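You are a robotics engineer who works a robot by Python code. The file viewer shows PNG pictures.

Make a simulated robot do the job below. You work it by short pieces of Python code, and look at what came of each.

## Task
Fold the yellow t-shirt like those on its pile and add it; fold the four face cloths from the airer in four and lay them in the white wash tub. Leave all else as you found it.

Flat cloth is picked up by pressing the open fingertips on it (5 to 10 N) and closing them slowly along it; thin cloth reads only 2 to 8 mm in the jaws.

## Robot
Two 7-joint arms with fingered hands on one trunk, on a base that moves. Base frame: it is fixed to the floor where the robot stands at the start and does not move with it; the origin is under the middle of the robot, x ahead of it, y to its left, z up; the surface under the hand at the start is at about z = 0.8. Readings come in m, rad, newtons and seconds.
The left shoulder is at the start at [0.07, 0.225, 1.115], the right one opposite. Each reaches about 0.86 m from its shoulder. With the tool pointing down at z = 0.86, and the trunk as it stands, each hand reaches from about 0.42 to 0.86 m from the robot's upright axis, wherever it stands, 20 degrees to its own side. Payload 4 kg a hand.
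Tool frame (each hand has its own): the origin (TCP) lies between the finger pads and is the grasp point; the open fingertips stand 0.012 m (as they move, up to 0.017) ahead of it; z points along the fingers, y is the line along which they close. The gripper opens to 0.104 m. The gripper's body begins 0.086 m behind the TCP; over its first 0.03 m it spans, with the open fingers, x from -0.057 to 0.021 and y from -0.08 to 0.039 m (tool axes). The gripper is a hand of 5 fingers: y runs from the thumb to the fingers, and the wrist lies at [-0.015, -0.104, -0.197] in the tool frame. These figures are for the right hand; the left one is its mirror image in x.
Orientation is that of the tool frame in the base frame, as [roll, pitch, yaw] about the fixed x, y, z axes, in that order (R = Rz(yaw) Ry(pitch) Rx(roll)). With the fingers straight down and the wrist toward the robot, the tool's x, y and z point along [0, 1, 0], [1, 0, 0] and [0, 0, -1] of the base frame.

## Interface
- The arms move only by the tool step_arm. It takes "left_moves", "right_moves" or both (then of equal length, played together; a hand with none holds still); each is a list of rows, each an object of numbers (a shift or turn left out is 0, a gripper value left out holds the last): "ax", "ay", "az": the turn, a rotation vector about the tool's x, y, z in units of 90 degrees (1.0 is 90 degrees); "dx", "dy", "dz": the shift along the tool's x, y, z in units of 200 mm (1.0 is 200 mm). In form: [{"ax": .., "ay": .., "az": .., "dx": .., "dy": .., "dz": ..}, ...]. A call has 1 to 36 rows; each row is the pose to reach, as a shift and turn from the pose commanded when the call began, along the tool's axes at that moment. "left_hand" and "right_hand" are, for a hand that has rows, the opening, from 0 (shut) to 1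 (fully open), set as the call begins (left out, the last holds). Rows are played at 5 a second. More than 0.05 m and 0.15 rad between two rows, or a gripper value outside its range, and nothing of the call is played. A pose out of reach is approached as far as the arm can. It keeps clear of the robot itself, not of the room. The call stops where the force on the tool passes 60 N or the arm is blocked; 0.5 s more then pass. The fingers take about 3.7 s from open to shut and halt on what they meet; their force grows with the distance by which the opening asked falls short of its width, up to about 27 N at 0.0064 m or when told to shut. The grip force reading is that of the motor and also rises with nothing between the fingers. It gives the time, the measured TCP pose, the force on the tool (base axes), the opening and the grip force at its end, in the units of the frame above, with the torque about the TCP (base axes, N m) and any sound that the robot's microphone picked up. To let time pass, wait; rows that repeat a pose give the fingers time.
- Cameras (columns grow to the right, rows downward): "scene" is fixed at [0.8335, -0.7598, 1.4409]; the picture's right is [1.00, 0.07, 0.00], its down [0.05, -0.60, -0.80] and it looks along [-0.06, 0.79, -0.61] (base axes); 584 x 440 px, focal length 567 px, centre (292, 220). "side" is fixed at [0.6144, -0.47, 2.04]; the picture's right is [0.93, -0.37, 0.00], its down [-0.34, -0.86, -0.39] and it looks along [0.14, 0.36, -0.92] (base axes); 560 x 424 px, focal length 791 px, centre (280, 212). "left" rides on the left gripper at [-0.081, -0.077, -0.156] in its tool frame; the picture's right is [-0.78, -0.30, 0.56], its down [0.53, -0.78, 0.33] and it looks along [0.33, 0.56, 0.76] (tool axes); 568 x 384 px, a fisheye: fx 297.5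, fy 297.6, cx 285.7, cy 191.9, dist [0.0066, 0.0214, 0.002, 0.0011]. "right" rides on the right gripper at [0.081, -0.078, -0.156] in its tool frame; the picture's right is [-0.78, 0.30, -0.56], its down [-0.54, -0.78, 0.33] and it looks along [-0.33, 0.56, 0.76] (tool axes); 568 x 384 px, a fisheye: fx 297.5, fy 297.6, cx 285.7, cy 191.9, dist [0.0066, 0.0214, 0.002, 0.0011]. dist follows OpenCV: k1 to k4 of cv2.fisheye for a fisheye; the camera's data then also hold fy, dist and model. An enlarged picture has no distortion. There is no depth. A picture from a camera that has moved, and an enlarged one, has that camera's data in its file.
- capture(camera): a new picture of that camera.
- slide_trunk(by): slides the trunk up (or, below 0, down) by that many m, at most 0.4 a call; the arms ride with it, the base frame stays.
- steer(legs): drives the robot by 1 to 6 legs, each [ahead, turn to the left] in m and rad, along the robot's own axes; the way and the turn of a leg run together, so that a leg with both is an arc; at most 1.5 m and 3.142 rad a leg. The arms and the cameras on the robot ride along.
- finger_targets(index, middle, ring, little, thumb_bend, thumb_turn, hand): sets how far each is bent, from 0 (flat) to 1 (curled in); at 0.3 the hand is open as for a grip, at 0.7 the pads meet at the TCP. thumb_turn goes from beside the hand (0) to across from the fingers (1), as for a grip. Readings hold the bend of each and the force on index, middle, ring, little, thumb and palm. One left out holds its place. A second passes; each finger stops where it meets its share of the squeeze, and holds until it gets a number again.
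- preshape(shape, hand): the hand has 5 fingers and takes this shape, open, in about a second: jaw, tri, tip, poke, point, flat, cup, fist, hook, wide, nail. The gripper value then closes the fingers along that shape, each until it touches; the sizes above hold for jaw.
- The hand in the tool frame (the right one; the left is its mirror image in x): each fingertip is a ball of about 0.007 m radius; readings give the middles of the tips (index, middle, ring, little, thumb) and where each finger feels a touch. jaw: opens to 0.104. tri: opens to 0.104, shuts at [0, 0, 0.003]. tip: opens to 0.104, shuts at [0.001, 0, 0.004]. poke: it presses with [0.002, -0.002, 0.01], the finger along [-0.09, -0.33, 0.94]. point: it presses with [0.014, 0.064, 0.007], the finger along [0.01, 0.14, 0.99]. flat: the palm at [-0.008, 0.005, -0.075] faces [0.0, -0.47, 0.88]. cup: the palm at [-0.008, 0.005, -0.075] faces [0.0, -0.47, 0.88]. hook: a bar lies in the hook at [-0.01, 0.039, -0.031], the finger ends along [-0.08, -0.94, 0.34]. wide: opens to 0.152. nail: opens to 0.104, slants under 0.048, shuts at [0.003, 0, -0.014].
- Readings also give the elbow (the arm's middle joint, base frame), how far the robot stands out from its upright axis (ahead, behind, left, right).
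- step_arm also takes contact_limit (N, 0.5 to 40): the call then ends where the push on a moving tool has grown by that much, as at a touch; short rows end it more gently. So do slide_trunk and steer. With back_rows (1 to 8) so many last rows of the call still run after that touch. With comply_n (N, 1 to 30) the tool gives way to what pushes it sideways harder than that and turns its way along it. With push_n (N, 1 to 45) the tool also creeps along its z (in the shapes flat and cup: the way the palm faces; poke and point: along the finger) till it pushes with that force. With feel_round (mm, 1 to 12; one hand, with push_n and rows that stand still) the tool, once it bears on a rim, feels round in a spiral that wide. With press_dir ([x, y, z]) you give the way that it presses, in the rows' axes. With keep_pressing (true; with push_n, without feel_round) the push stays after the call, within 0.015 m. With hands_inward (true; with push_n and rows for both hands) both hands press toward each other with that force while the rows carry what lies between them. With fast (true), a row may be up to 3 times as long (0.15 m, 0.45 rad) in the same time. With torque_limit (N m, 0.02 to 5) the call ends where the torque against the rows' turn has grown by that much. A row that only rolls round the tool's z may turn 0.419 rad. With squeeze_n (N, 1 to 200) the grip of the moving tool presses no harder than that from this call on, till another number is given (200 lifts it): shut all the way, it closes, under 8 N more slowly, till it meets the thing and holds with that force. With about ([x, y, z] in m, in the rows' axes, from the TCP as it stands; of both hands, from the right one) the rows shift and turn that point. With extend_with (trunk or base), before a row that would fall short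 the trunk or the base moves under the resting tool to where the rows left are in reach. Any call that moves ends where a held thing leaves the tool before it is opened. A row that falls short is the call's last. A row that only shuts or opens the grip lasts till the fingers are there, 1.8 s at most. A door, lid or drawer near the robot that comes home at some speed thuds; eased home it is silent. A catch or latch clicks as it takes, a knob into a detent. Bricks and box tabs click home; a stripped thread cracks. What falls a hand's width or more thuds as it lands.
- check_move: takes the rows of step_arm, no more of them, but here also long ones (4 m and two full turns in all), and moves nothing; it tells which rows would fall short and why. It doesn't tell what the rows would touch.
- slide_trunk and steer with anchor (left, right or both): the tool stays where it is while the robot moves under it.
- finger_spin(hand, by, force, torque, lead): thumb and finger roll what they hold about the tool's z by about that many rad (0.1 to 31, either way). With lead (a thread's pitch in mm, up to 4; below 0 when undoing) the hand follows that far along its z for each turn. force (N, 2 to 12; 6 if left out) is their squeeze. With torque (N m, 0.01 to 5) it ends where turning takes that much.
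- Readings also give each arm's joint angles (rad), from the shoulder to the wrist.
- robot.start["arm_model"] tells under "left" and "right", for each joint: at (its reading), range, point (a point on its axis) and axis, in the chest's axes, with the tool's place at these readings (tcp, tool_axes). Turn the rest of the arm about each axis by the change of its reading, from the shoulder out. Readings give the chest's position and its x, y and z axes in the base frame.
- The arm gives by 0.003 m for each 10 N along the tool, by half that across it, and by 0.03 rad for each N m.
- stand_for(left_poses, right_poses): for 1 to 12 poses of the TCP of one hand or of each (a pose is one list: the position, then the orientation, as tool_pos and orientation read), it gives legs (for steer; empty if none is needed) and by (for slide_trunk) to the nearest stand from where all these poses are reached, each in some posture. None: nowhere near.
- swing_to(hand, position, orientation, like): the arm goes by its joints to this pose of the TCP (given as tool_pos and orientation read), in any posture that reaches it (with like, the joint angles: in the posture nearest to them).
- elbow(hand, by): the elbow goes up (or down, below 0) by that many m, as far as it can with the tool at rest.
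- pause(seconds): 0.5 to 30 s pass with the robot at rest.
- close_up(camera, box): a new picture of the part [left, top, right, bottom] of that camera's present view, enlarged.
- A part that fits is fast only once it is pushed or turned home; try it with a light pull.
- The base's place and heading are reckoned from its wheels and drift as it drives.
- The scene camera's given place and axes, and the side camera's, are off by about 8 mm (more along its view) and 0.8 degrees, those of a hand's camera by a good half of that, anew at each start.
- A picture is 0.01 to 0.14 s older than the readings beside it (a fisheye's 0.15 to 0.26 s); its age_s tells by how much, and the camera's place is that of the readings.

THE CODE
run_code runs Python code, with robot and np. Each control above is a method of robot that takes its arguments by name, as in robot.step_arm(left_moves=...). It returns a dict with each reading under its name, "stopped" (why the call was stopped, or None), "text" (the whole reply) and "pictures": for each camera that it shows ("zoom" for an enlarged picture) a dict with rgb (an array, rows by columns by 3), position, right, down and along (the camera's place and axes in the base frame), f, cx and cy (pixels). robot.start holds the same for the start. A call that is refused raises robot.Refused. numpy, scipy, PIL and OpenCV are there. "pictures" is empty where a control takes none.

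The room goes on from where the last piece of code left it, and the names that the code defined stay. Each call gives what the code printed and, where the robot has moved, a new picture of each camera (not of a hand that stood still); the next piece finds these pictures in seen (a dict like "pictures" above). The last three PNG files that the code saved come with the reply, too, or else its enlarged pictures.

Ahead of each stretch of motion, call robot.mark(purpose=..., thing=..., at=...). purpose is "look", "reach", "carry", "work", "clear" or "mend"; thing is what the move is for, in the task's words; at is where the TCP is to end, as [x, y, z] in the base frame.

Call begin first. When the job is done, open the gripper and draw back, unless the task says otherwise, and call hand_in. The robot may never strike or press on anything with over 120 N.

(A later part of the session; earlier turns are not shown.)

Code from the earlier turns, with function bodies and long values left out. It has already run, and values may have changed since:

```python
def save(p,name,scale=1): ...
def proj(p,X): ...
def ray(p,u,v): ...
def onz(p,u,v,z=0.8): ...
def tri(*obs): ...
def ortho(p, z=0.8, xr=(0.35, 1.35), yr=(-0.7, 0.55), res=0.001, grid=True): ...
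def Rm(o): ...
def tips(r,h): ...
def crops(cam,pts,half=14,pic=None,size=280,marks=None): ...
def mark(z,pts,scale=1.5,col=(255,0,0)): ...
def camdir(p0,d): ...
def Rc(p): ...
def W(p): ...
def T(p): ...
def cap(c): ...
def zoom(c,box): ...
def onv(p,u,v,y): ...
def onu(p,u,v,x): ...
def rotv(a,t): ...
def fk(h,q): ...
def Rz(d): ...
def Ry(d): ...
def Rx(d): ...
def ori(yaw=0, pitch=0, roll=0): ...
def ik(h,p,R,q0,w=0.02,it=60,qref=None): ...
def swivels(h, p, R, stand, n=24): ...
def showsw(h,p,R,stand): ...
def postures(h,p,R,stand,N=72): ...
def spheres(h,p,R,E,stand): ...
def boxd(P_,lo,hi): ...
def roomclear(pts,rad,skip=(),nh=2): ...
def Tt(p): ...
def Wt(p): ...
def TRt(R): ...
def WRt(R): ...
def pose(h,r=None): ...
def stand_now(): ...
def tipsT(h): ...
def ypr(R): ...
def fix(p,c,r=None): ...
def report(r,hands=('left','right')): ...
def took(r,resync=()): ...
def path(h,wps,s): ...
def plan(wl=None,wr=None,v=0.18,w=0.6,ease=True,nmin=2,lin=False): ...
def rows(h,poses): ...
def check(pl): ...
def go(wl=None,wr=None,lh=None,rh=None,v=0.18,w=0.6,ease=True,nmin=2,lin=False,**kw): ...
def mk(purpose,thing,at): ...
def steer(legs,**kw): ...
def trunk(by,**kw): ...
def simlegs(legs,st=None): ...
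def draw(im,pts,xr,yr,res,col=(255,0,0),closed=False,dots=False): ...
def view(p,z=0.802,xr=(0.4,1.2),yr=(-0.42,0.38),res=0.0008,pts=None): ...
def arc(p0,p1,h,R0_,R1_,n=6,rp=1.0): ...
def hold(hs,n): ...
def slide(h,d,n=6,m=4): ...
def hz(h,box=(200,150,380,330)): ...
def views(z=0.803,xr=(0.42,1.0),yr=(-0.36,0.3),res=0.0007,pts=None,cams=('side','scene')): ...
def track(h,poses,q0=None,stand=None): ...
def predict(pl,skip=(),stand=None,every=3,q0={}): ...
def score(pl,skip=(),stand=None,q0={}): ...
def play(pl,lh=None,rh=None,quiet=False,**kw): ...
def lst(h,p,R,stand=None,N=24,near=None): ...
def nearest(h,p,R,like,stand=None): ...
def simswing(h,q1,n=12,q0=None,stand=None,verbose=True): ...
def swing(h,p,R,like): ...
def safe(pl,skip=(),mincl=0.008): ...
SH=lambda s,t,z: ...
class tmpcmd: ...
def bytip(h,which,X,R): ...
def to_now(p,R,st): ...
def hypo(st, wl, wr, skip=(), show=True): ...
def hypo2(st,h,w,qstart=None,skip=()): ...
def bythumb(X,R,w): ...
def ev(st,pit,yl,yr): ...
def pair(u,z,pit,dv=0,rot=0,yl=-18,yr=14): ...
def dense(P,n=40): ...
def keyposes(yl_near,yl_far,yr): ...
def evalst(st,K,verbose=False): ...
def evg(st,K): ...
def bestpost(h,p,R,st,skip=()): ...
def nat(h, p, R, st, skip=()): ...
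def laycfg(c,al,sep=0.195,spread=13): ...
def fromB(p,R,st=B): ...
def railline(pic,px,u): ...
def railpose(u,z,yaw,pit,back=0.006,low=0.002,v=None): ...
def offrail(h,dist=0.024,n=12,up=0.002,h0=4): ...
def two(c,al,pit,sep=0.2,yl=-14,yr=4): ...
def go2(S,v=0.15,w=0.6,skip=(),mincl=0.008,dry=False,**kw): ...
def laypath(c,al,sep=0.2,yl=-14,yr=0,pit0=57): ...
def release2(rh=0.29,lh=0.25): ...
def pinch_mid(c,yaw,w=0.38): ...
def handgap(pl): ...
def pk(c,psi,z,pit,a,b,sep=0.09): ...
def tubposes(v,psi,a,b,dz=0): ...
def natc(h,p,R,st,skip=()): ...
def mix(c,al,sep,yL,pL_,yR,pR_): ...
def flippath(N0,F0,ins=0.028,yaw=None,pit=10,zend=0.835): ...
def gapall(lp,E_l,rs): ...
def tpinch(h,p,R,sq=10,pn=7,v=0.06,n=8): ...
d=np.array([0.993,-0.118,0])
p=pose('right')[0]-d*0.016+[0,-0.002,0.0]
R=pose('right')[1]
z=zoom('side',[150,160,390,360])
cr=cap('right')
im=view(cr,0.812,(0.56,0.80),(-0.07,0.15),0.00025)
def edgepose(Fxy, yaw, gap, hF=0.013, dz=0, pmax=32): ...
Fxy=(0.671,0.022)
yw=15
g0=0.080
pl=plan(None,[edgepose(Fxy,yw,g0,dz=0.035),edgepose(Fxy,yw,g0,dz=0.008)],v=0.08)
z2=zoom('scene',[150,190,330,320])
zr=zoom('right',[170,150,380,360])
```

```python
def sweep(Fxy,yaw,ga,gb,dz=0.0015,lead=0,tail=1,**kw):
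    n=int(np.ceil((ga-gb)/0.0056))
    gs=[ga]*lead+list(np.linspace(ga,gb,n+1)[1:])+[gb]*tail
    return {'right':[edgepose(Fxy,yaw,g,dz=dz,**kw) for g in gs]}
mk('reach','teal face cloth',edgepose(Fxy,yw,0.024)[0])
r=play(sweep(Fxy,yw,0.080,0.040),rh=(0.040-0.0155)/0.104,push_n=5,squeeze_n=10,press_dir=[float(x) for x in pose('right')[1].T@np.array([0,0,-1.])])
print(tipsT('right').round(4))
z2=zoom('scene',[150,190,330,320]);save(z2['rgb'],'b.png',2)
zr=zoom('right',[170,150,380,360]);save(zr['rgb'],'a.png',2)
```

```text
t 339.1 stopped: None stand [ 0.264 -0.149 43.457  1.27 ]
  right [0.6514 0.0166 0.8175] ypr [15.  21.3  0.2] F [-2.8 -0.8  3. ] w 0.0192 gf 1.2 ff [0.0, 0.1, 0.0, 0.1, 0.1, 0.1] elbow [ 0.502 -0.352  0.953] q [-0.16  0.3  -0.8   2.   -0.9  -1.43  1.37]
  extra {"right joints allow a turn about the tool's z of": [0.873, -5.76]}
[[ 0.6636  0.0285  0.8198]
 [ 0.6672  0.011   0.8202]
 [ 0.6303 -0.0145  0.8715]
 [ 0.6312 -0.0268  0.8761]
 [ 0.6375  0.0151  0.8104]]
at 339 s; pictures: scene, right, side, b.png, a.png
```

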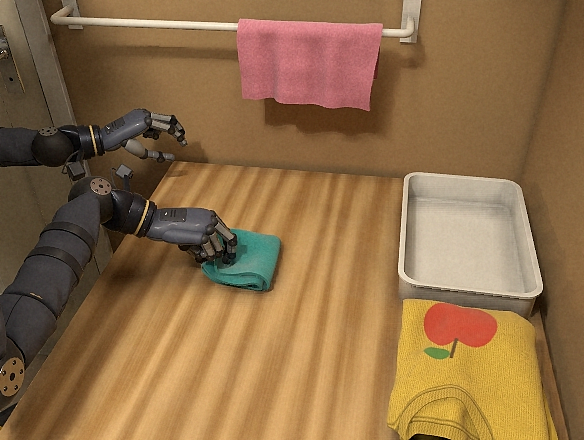

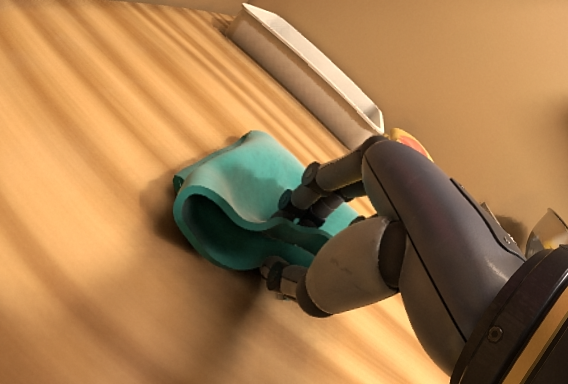

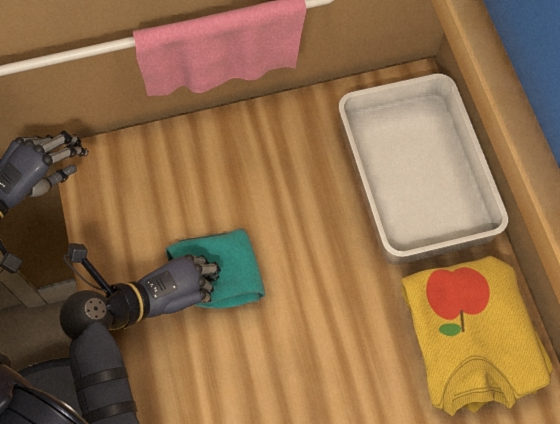

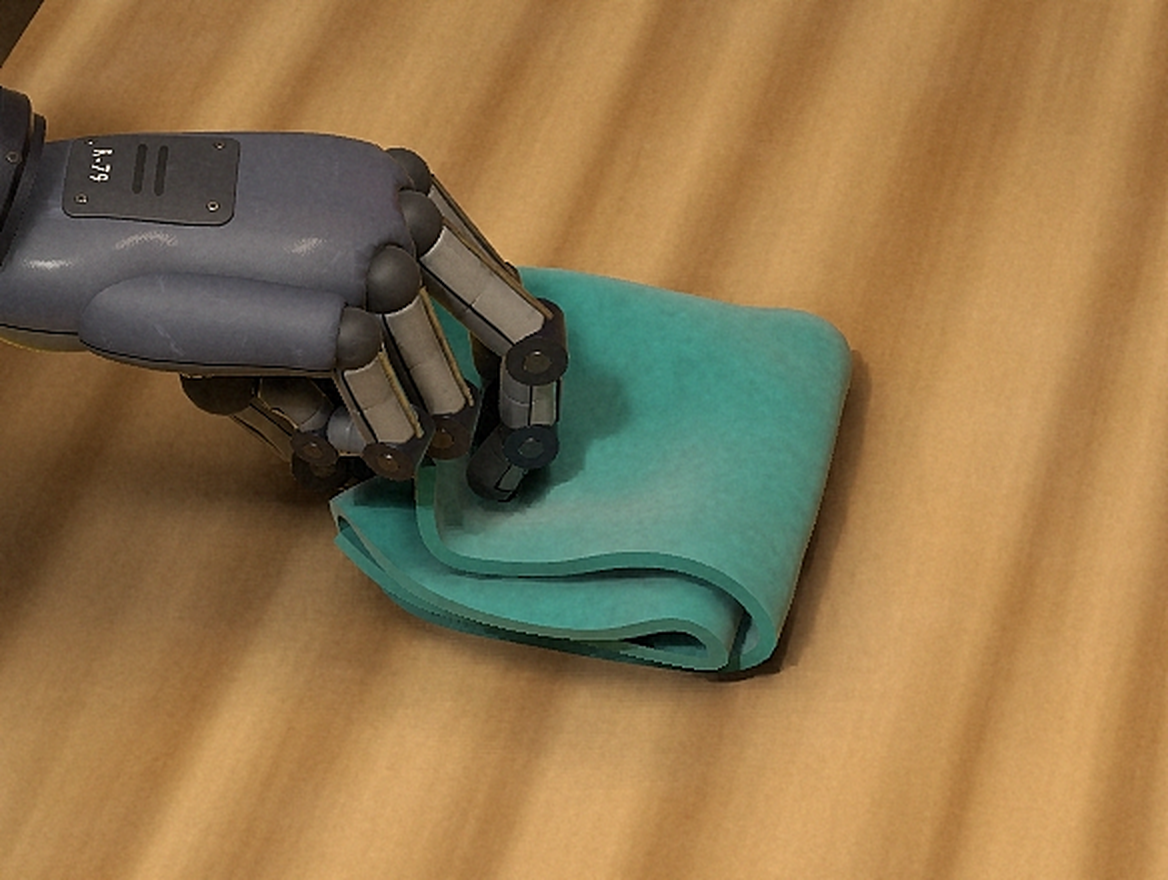

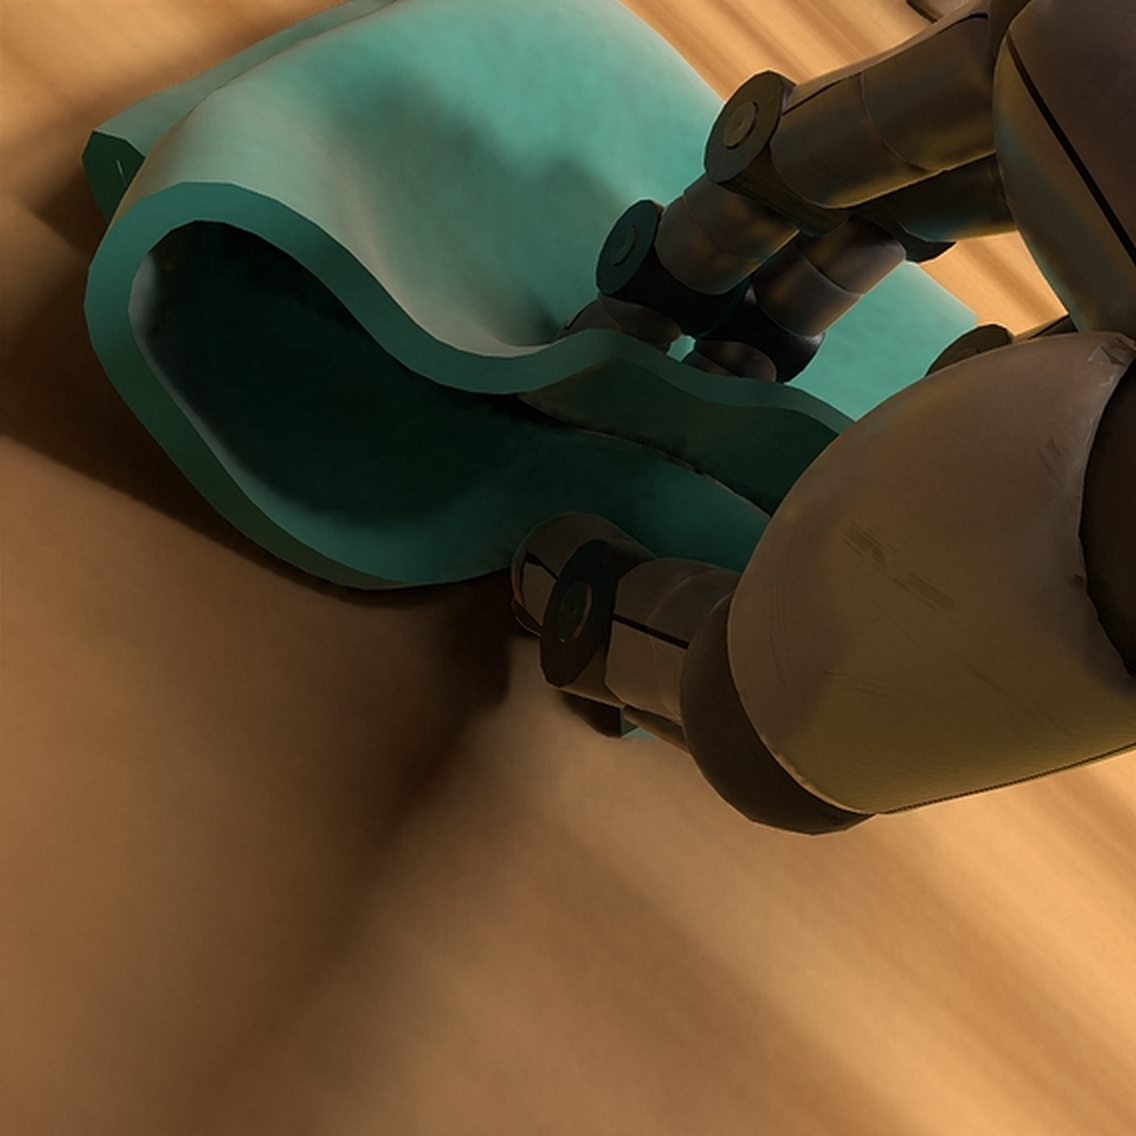

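```python
r=play(sweep((0.668,0.021),yw,0.034,0.020,dz=0.0,tail=3),rh=0,push_n=5,squeeze_n=10,press_dir=[float(x) for x in pose('right')[1].T@np.array([0,0,-1.])])
print(tipsT('right').round(4))
mk('carry','teal face cloth',(1.018,0.052,0.836))
p=pose('right')[0]
r=go(None,[(p+[0.012,0.003,0.05],ori(15,26))],v=0.08)
z2=zoom('scene',[150,170,350,320]);save(z2['rgb'],'b.png',2)
zr=zoom('right',[130,130,384,384]);save(zr['rgb'],'a.png',2)
```

```text
t 340.6 stopped: None stand [ 0.264 -0.149 43.457  1.27 ]
  right [0.6585 0.0181 0.8154] ypr [14.7 32.1  0. ] F [-3.2  0.7  6. ] w 0.0173 gf 10.7 ff [0.1, 0.1, 0.1, 0.0, 3.0, 0.0] elbow [ 0.499 -0.354  0.953] q [-0.17  0.3  -0.85  1.89 -1.13 -1.4   1.52]
  extra {'left_mean force': [-0.3, 1.4, -0.08], 'right_mean force': [-2.09, 0.53, 3.22], 'right_touch': [None, None, None, None, [0.0054, -0.0122, 0.0114]], "right joints allow a turn about the tool's z of": [1.047, -5.76]}
[[ 0.6696  0.0293  0.8204]
 [ 0.6736  0.0122  0.8207]
 [ 0.6275 -0.0161  0.8697]
 [ 0.6288 -0.0288  0.8717]
 [ 0.6511  0.0163  0.809 ]]
t 341.9 stopped: None stand [ 0.265 -0.149 43.457  1.27 ]
  right [0.6711 0.021  0.8673] ypr [14.8 26.1  0.1] F [-0.8 -1.9 -3.1] w 0.0136 gf 9.9 ff [0.1, 0.0, 0.0, 0.0, 0.0, 0.0] elbow [ 0.505 -0.346  0.952] q [-0.14  0.3  -0.77  2.1  -0.95 -1.46  1.27]
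  extra {"right joints allow a turn about the tool's z of": [0.873, -5.934]}
at 342 s; pictures: scene, right, side, b.png, a.png
```

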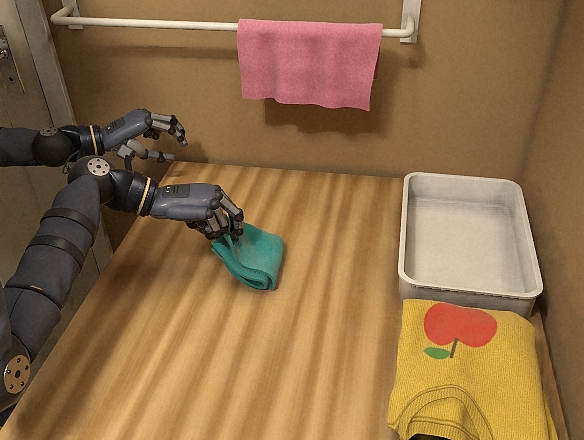

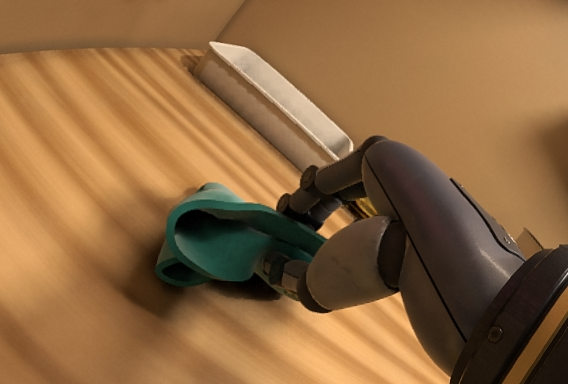

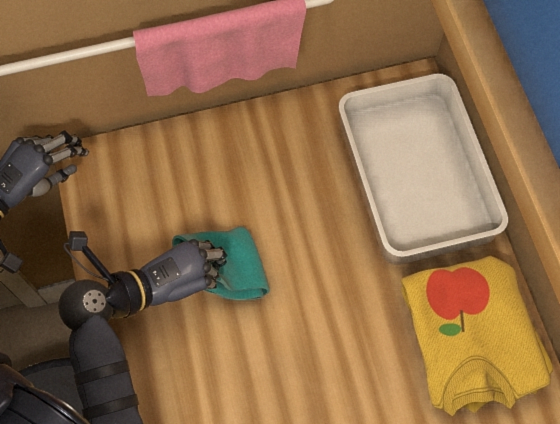

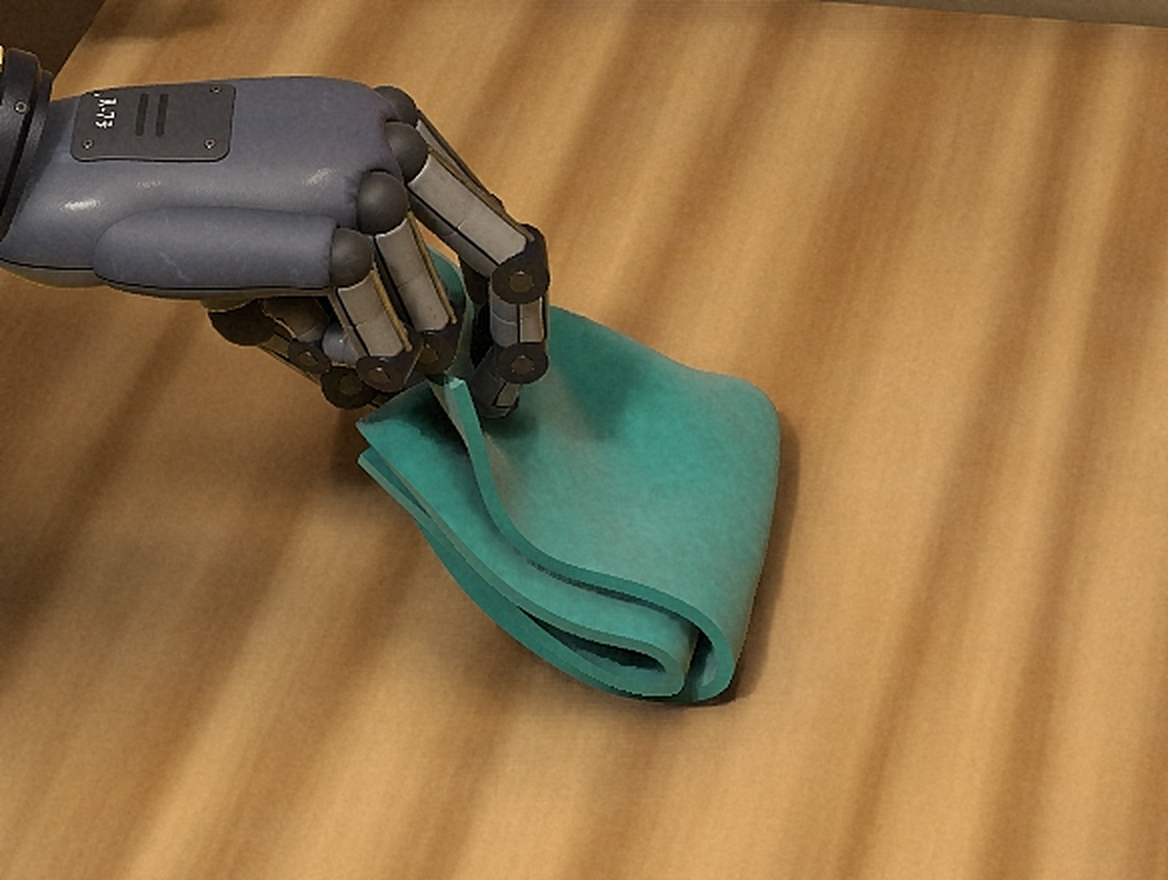

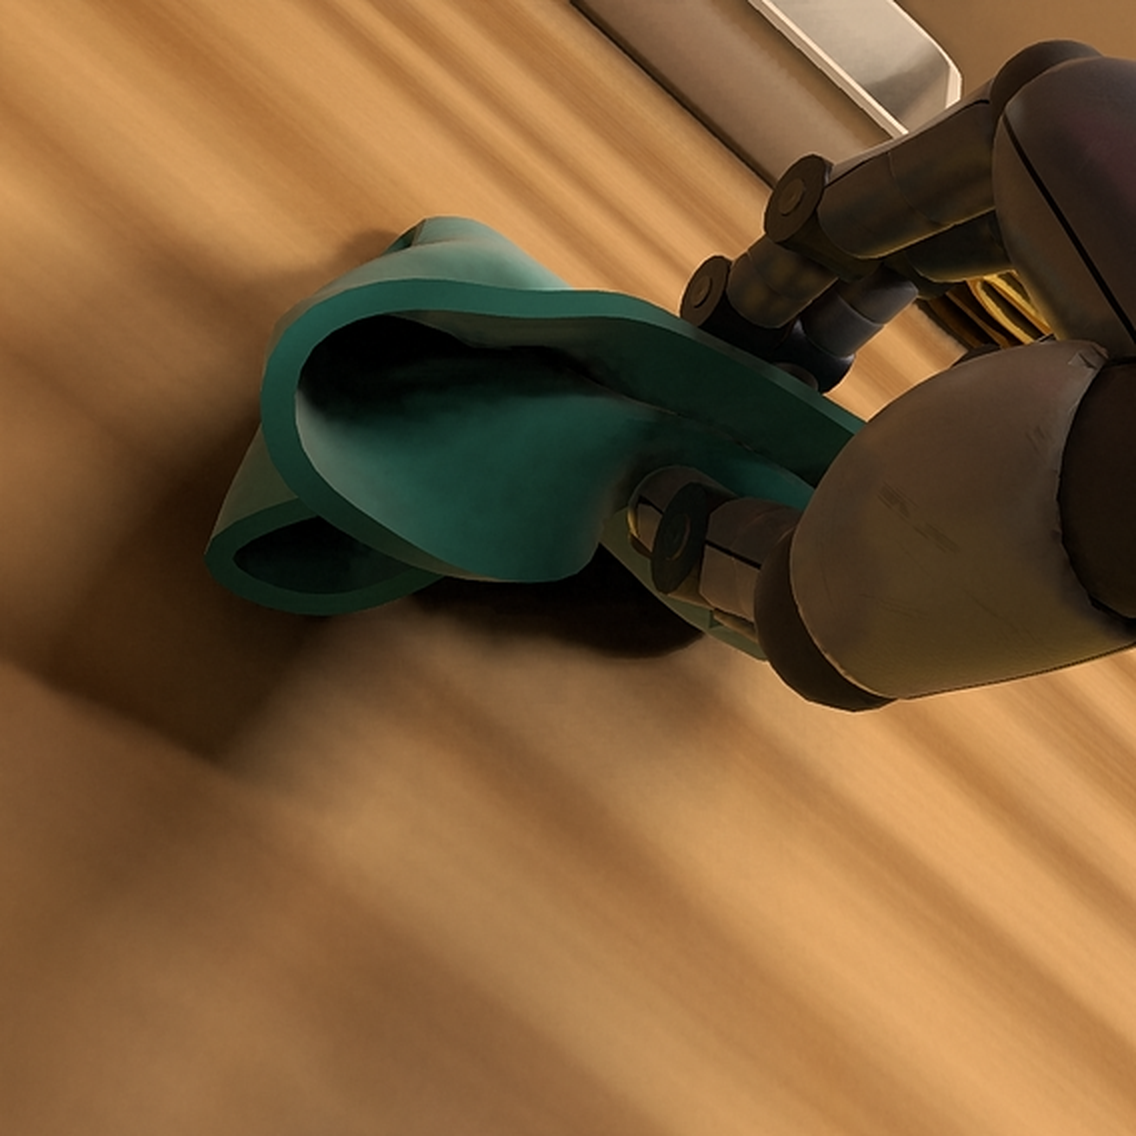

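```python
pl=plan(None,[(np.array([0.715,0.026,0.945]),ori(16,24)),(np.array([0.80,0.032,0.995]),ori(18,24)),(np.array([0.89,0.036,1.012]),ori(20,25))],v=0.13)
r=play(safe(pl))
z=zoom('side',[270,100,510,300]);save(z['rgb'],'a.png',2)
z2=zoom('scene',[290,90,550,310]);save(z2['rgb'],'b.png',2)
```

```text
{'right': ((0.03, 'counter5'), 'err 0.000', 'dq 0.09', 'lim 0.22', array([ 0.65, -0.3 ,  0.99]), array([ 0.3 ,  0.47, -0.29,  2.06, -0.19, -1.4 ,  0.77]))}
t 345.5 stopped: None stand [ 0.265 -0.149 43.457  1.27 ]
  right [0.8906 0.0352 1.012 ] ypr [19.9 25.1  0.2] F [-0.8 -1.  -2.7] w 0.0114 gf 10.0 ff [0.0, 0.0, 0.0, 0.0, 0.1, 0.1] elbow [ 0.647 -0.298  0.993] q [ 0.3   0.48 -0.29  2.06 -0.19 -1.39  0.78]
  extra {"right joints allow a turn about the tool's z of": [1.745, -4.363]}
at 346 s; pictures: scene, right, side, a.png, b.png
```

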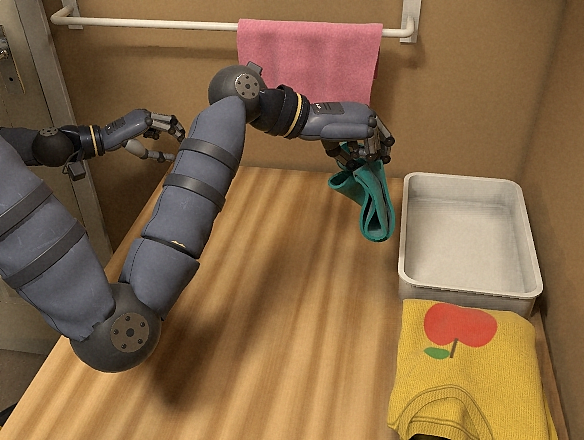

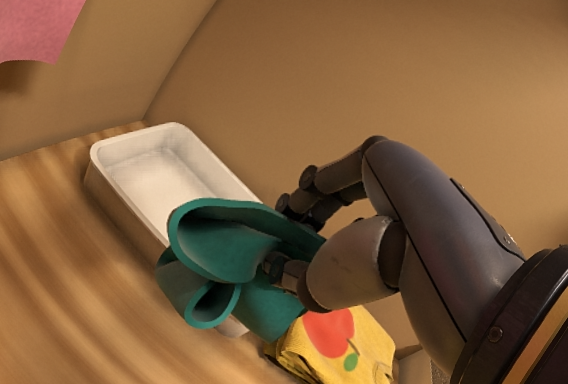

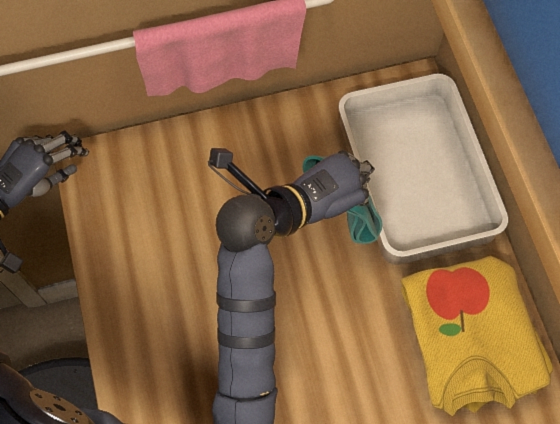

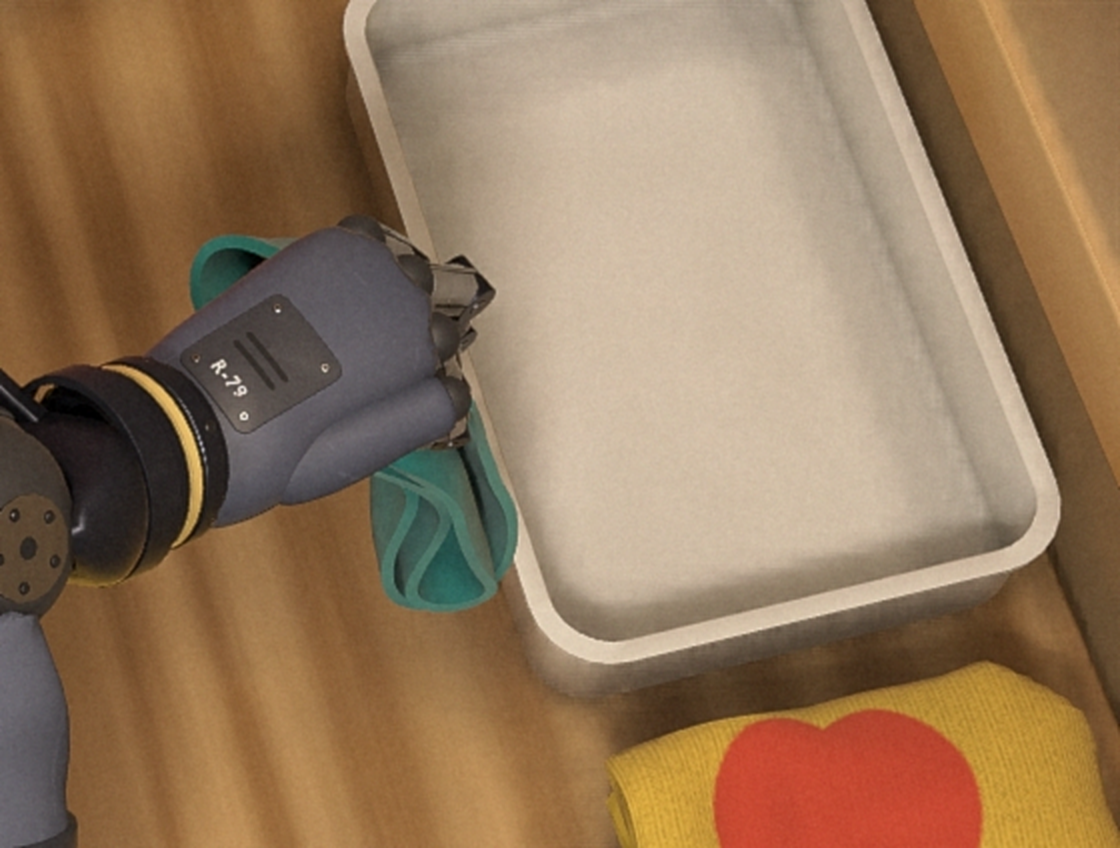

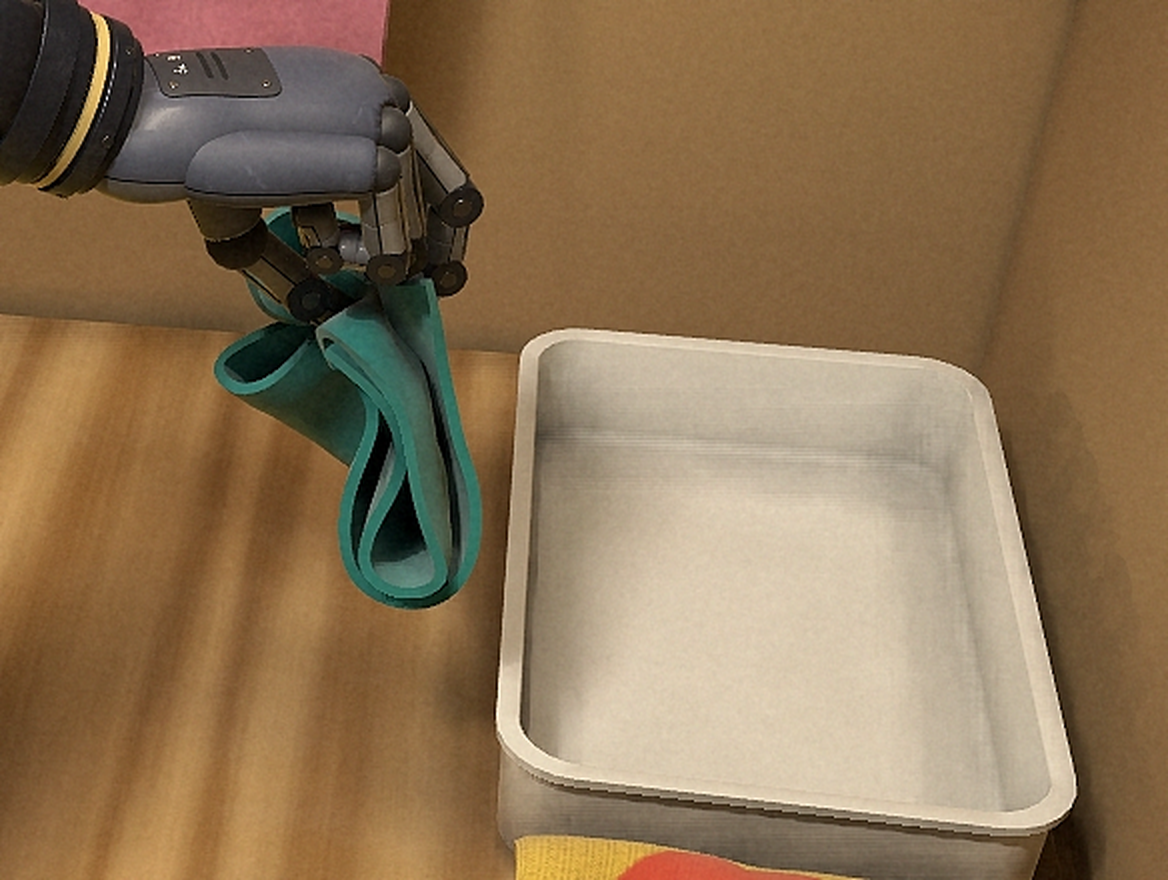

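```python
print('spine R',tri((z,440/2,608/2),(z2,410/2,605/2)))
cr=cap('right')
print('low fold end',tri((z2,222/2,372/2),(cr,196,322)))
print('spine L',onv(cr,165,262,0.085) if False else '', ray(cr,170,262))
def tubpath(v,dz=0,yaw=21):
    return [(np.array([1.01,v+0.008,1.012+dz*0.3]),ori(yaw,27)),(np.array([1.092,v+0.012,0.985+dz]),ori(yaw,32)),(np.array([1.103,v+0.012,0.94+dz]),ori(yaw,32)),(np.array([1.083,v+0.008,0.895+dz]),ori(yaw,27)),(np.array([1.048,v+0.003,0.858+dz]),ori(yaw,20)),(np.array([1.02,v,0.834+dz]),ori(yaw,14))]
pl=plan(None,tubpath(0.032),v=0.10);predict(pl,skip=('tub',),every=2);check(pl)
```

```text
spine R (array([ 0.90459508, -0.01808655,  0.91613807]), [0.0041, 0.0041])
low fold end (array([0.83202531, 0.04706219, 0.9706271 ]), [0.0017, 0.0017])
spine L  (array([0.739235  , 0.06774211, 1.11684385]), array([ 0.61100353,  0.07880546, -0.78769562]))
right 1 [0.906 0.036 1.012] elbow [ 0.65 -0.3   1.  ] q [ 0.32  0.49 -0.28  2.02 -0.16 -1.36  0.77] err 0.0 0.0 (0.076, 'counter5')
right 3 [0.944 0.038 1.012] elbow [ 0.67 -0.29  1.01] q [ 0.37  0.51 -0.25  1.91 -0.11 -1.27  0.75] err 0.0 0.0 (0.084, 'counter5')
right 5 [0.982 0.039 1.012] elbow [ 0.68 -0.29  1.02] q [ 0.42  0.53 -0.24  1.79 -0.06 -1.18  0.72] err 0.0 0.0 (0.095, 'counter5')
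right 7 [1.019 0.04  1.012] elbow [ 0.69 -0.28  1.03] q [ 0.48  0.54 -0.24  1.65 -0.03 -1.07  0.69] err 0.0 0.0 (0.107, 'counter5')
right 9 [1.062 0.043 1.003] elbow [ 0.7  -0.27  1.04] q [ 0.54  0.54 -0.24  1.48 -0.04 -0.92  0.68] err 0.0 0.0 (0.089, 'back15')
right 11 [1.091 0.044 0.986] elbow [ 0.71 -0.26  1.04] q [ 0.58  0.52 -0.25  1.33 -0.08 -0.77  0.7 ] err 0.0 0.0 (0.062, 'back15')
right 13 [1.102 0.044 0.95 ] elbow [ 0.7  -0.25  1.04] q [ 0.58  0.49 -0.25  1.2  -0.13 -0.66  0.73] err 0.0 0.0 (0.051, 'back15')
right 15 [1.095 0.042 0.914] elbow [ 0.7  -0.25  1.03] q [ 0.56  0.47 -0.25  1.15 -0.14 -0.63  0.74] err 0.0 0.0 (0.056, 'back15')
right 17 [1.073 0.038 0.882] elbow [ 0.69 -0.25  1.02] q [ 0.52  0.46 -0.27  1.16 -0.1  -0.67  0.73] err 0.0 0.0 (0.071, 'back15')
right 19 [1.046 0.035 0.856] elbow [ 0.68 -0.26  1.02] q [ 0.48  0.46 -0.28  1.2  -0.04 -0.75  0.71] err 0.0 0.0 (0.057, 'pile14')
right 21 [1.023 0.032 0.836] elbow [ 0.68 -0.26  1.01] q [ 0.46  0.46 -0.29  1.23  0.01 -0.82  0.69] err 0.0 0.0 (0.047, 'pile14')
right 22 [1.02  0.032 0.834] elbow [ 0.68 -0.26  1.01] q [ 0.46  0.46 -0.3   1.23  0.02 -0.83  0.69] err 0.0 0.0 (0.046, 'pile14')
23 rows: every row is in reach
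right fingertips at the last pose, as now bent (base frame): [[1.028, -0.071, 0.832], [1.032, -0.088, 0.833], [1.005, -0.112, 0.896], [1.006, -0.124, 0.9], [1.008, -0.084, 0.829]]
at 350 s; pictures: scene, side
```

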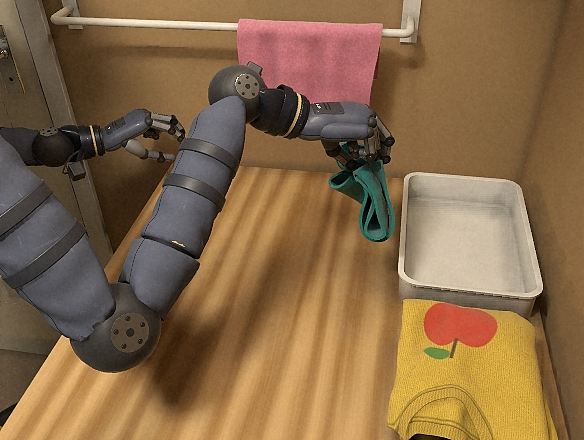

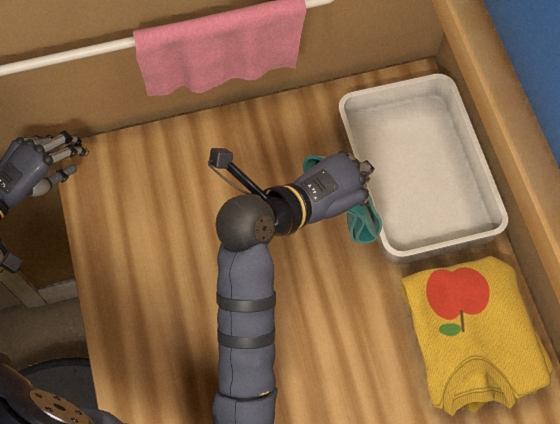

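```python
def tubpath(v,dz=0,yaw=21):
    return [(np.array([1.01,v+0.006,1.005+dz*0.3]),ori(yaw,27)),(np.array([1.088,v+0.008,0.965+dz]),ori(yaw,32)),(np.array([1.100,v+0.008,0.918+dz]),ori(yaw,32)),(np.array([1.078,v+0.006,0.882+dz]),ori(yaw,28)),(np.array([1.046,v+0.003,0.853+dz]),ori(yaw,21)),(np.array([1.02,v,0.834+dz]),ori(yaw,15))]
pl=plan(None,tubpath(0.033),v=0.10)
r=play(safe(pl,skip=('tub',)))
z=zoom('side',[320,100,520,280]);save(z['rgb'],'a.png',2)
z2=zoom('scene',[370,150,560,320]);save(z2['rgb'],'b.png',2)
```

```text
{'right': ((0.046, 'pile14'), 'err 0.000', 'dq 0.09', 'lim 0.46', array([ 0.67, -0.26,  1.01]), array([ 0.45,  0.45, -0.29,  1.23, -0.01, -0.82,  0.7 ]))}
t 354.5 stopped: None stand [ 0.265 -0.148 43.457  1.27 ]
  right [1.0203 0.0314 0.8336] ypr [21.1 14.8  0.1] F [-0.7  1.4 -0.9] w 0.011 gf 10.7 ff [0.0, 0.0, 0.0, 0.1, 0.0, 0.0] elbow [ 0.675 -0.266  1.01 ] q [ 0.45  0.46 -0.3   1.24  0.   -0.82  0.7 ]
  extra {"right joints allow a turn about the tool's z of": [1.571, -1.571]}
at 354 s; pictures: scene, right, side, a.png, b.png
```

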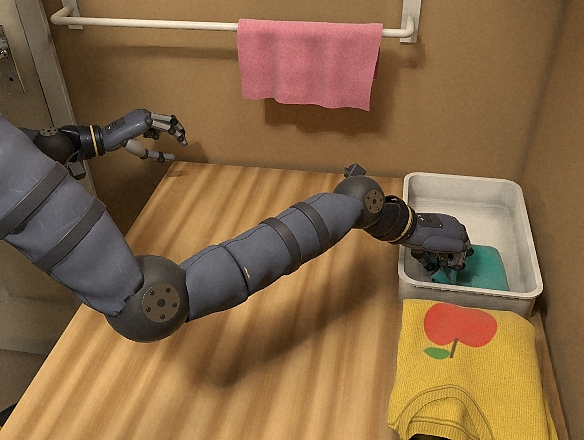

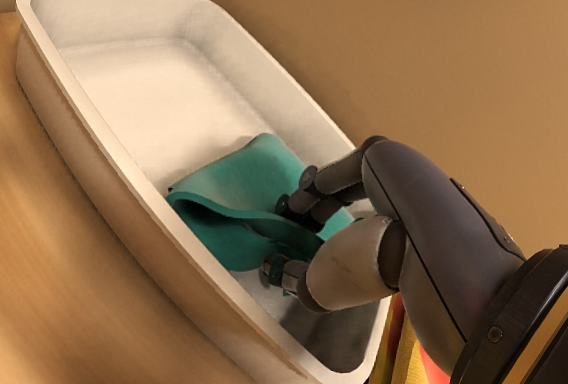

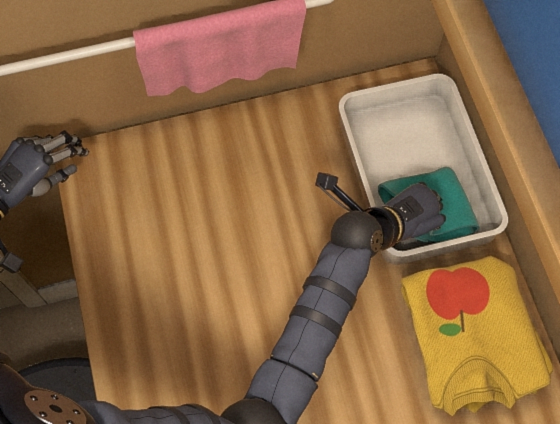

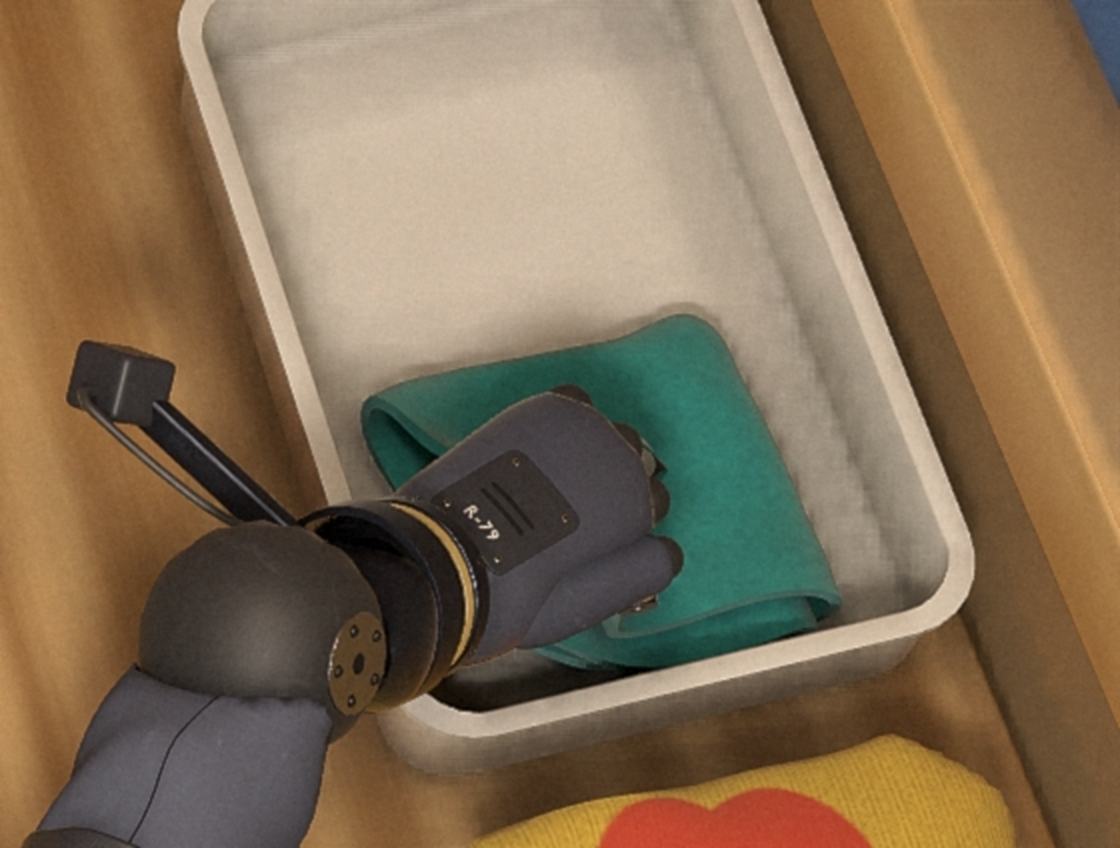

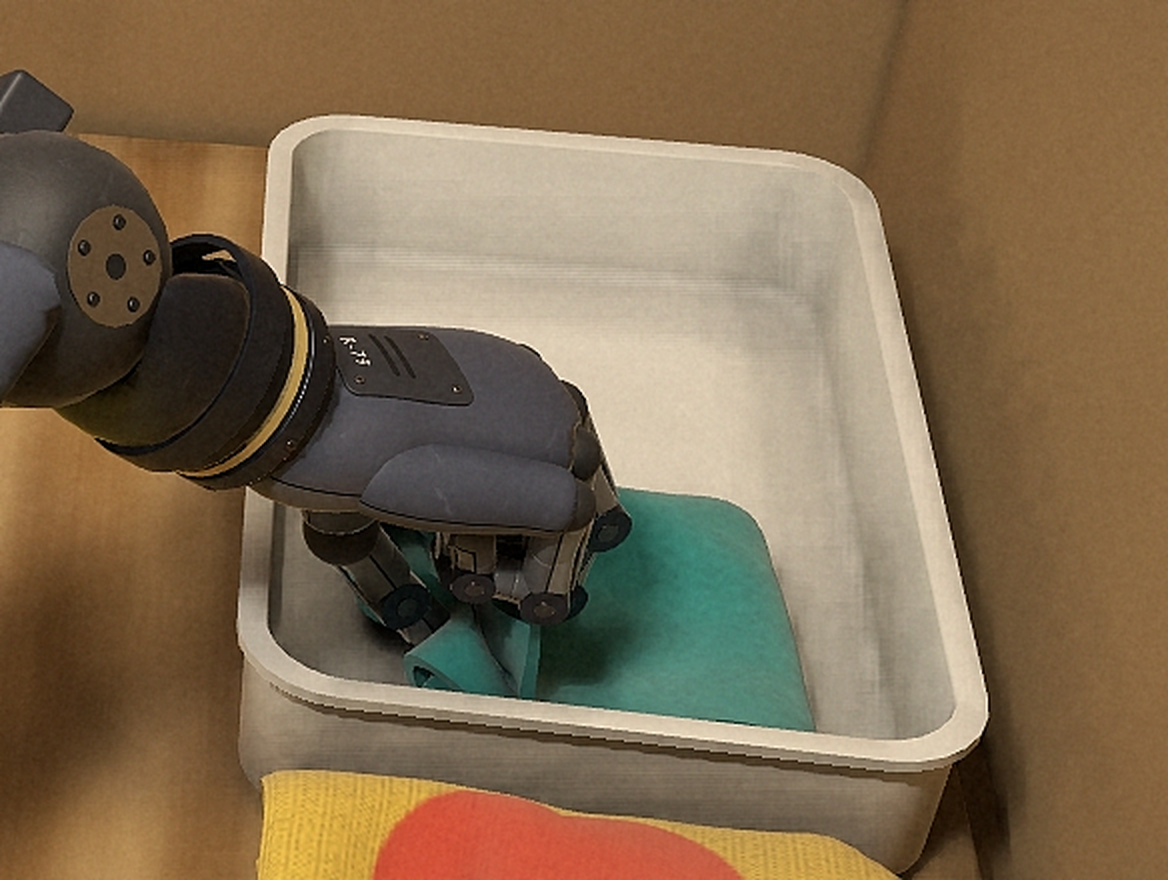

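```python
mk('clear','teal face cloth',(0.99,0.02,0.94))
p,R=pose('right')
r=play({'right':slide('right',np.array([-0.002,0,0.005]),4,0)},rh=0.40,quiet=True)
r=go(None,[(p+[-0.004,0,0.04],ori(21,13)),(p+[-0.03,-0.012,0.10],ori(26,22))],v=0.10)
z=zoom('side',[320,100,520,280]);save(z['rgb'],'a.png',2)
z2=zoom('scene',[370,150,560,320]);save(z2['rgb'],'b.png',2)
```

```text
t 357.4 stopped: None stand [ 0.265 -0.148 43.457  1.27 ]
  right [0.9908 0.0201 0.9337] ypr [25.7 22.1  0.2] F [-1.1 -1.7 -2.3] w 0.0436 gf 0.0 ff [0.1, 0.0, 0.0, 0.0, 0.0, 0.1] elbow [ 0.67  -0.318  1.012] q [ 0.33  0.58 -0.23  1.66  0.06 -0.96  0.67]
  extra {"right joints allow a turn about the tool's z of": [3.142, -3.491]}
at 357 s; pictures: scene, right, side, a.png, b.png
```

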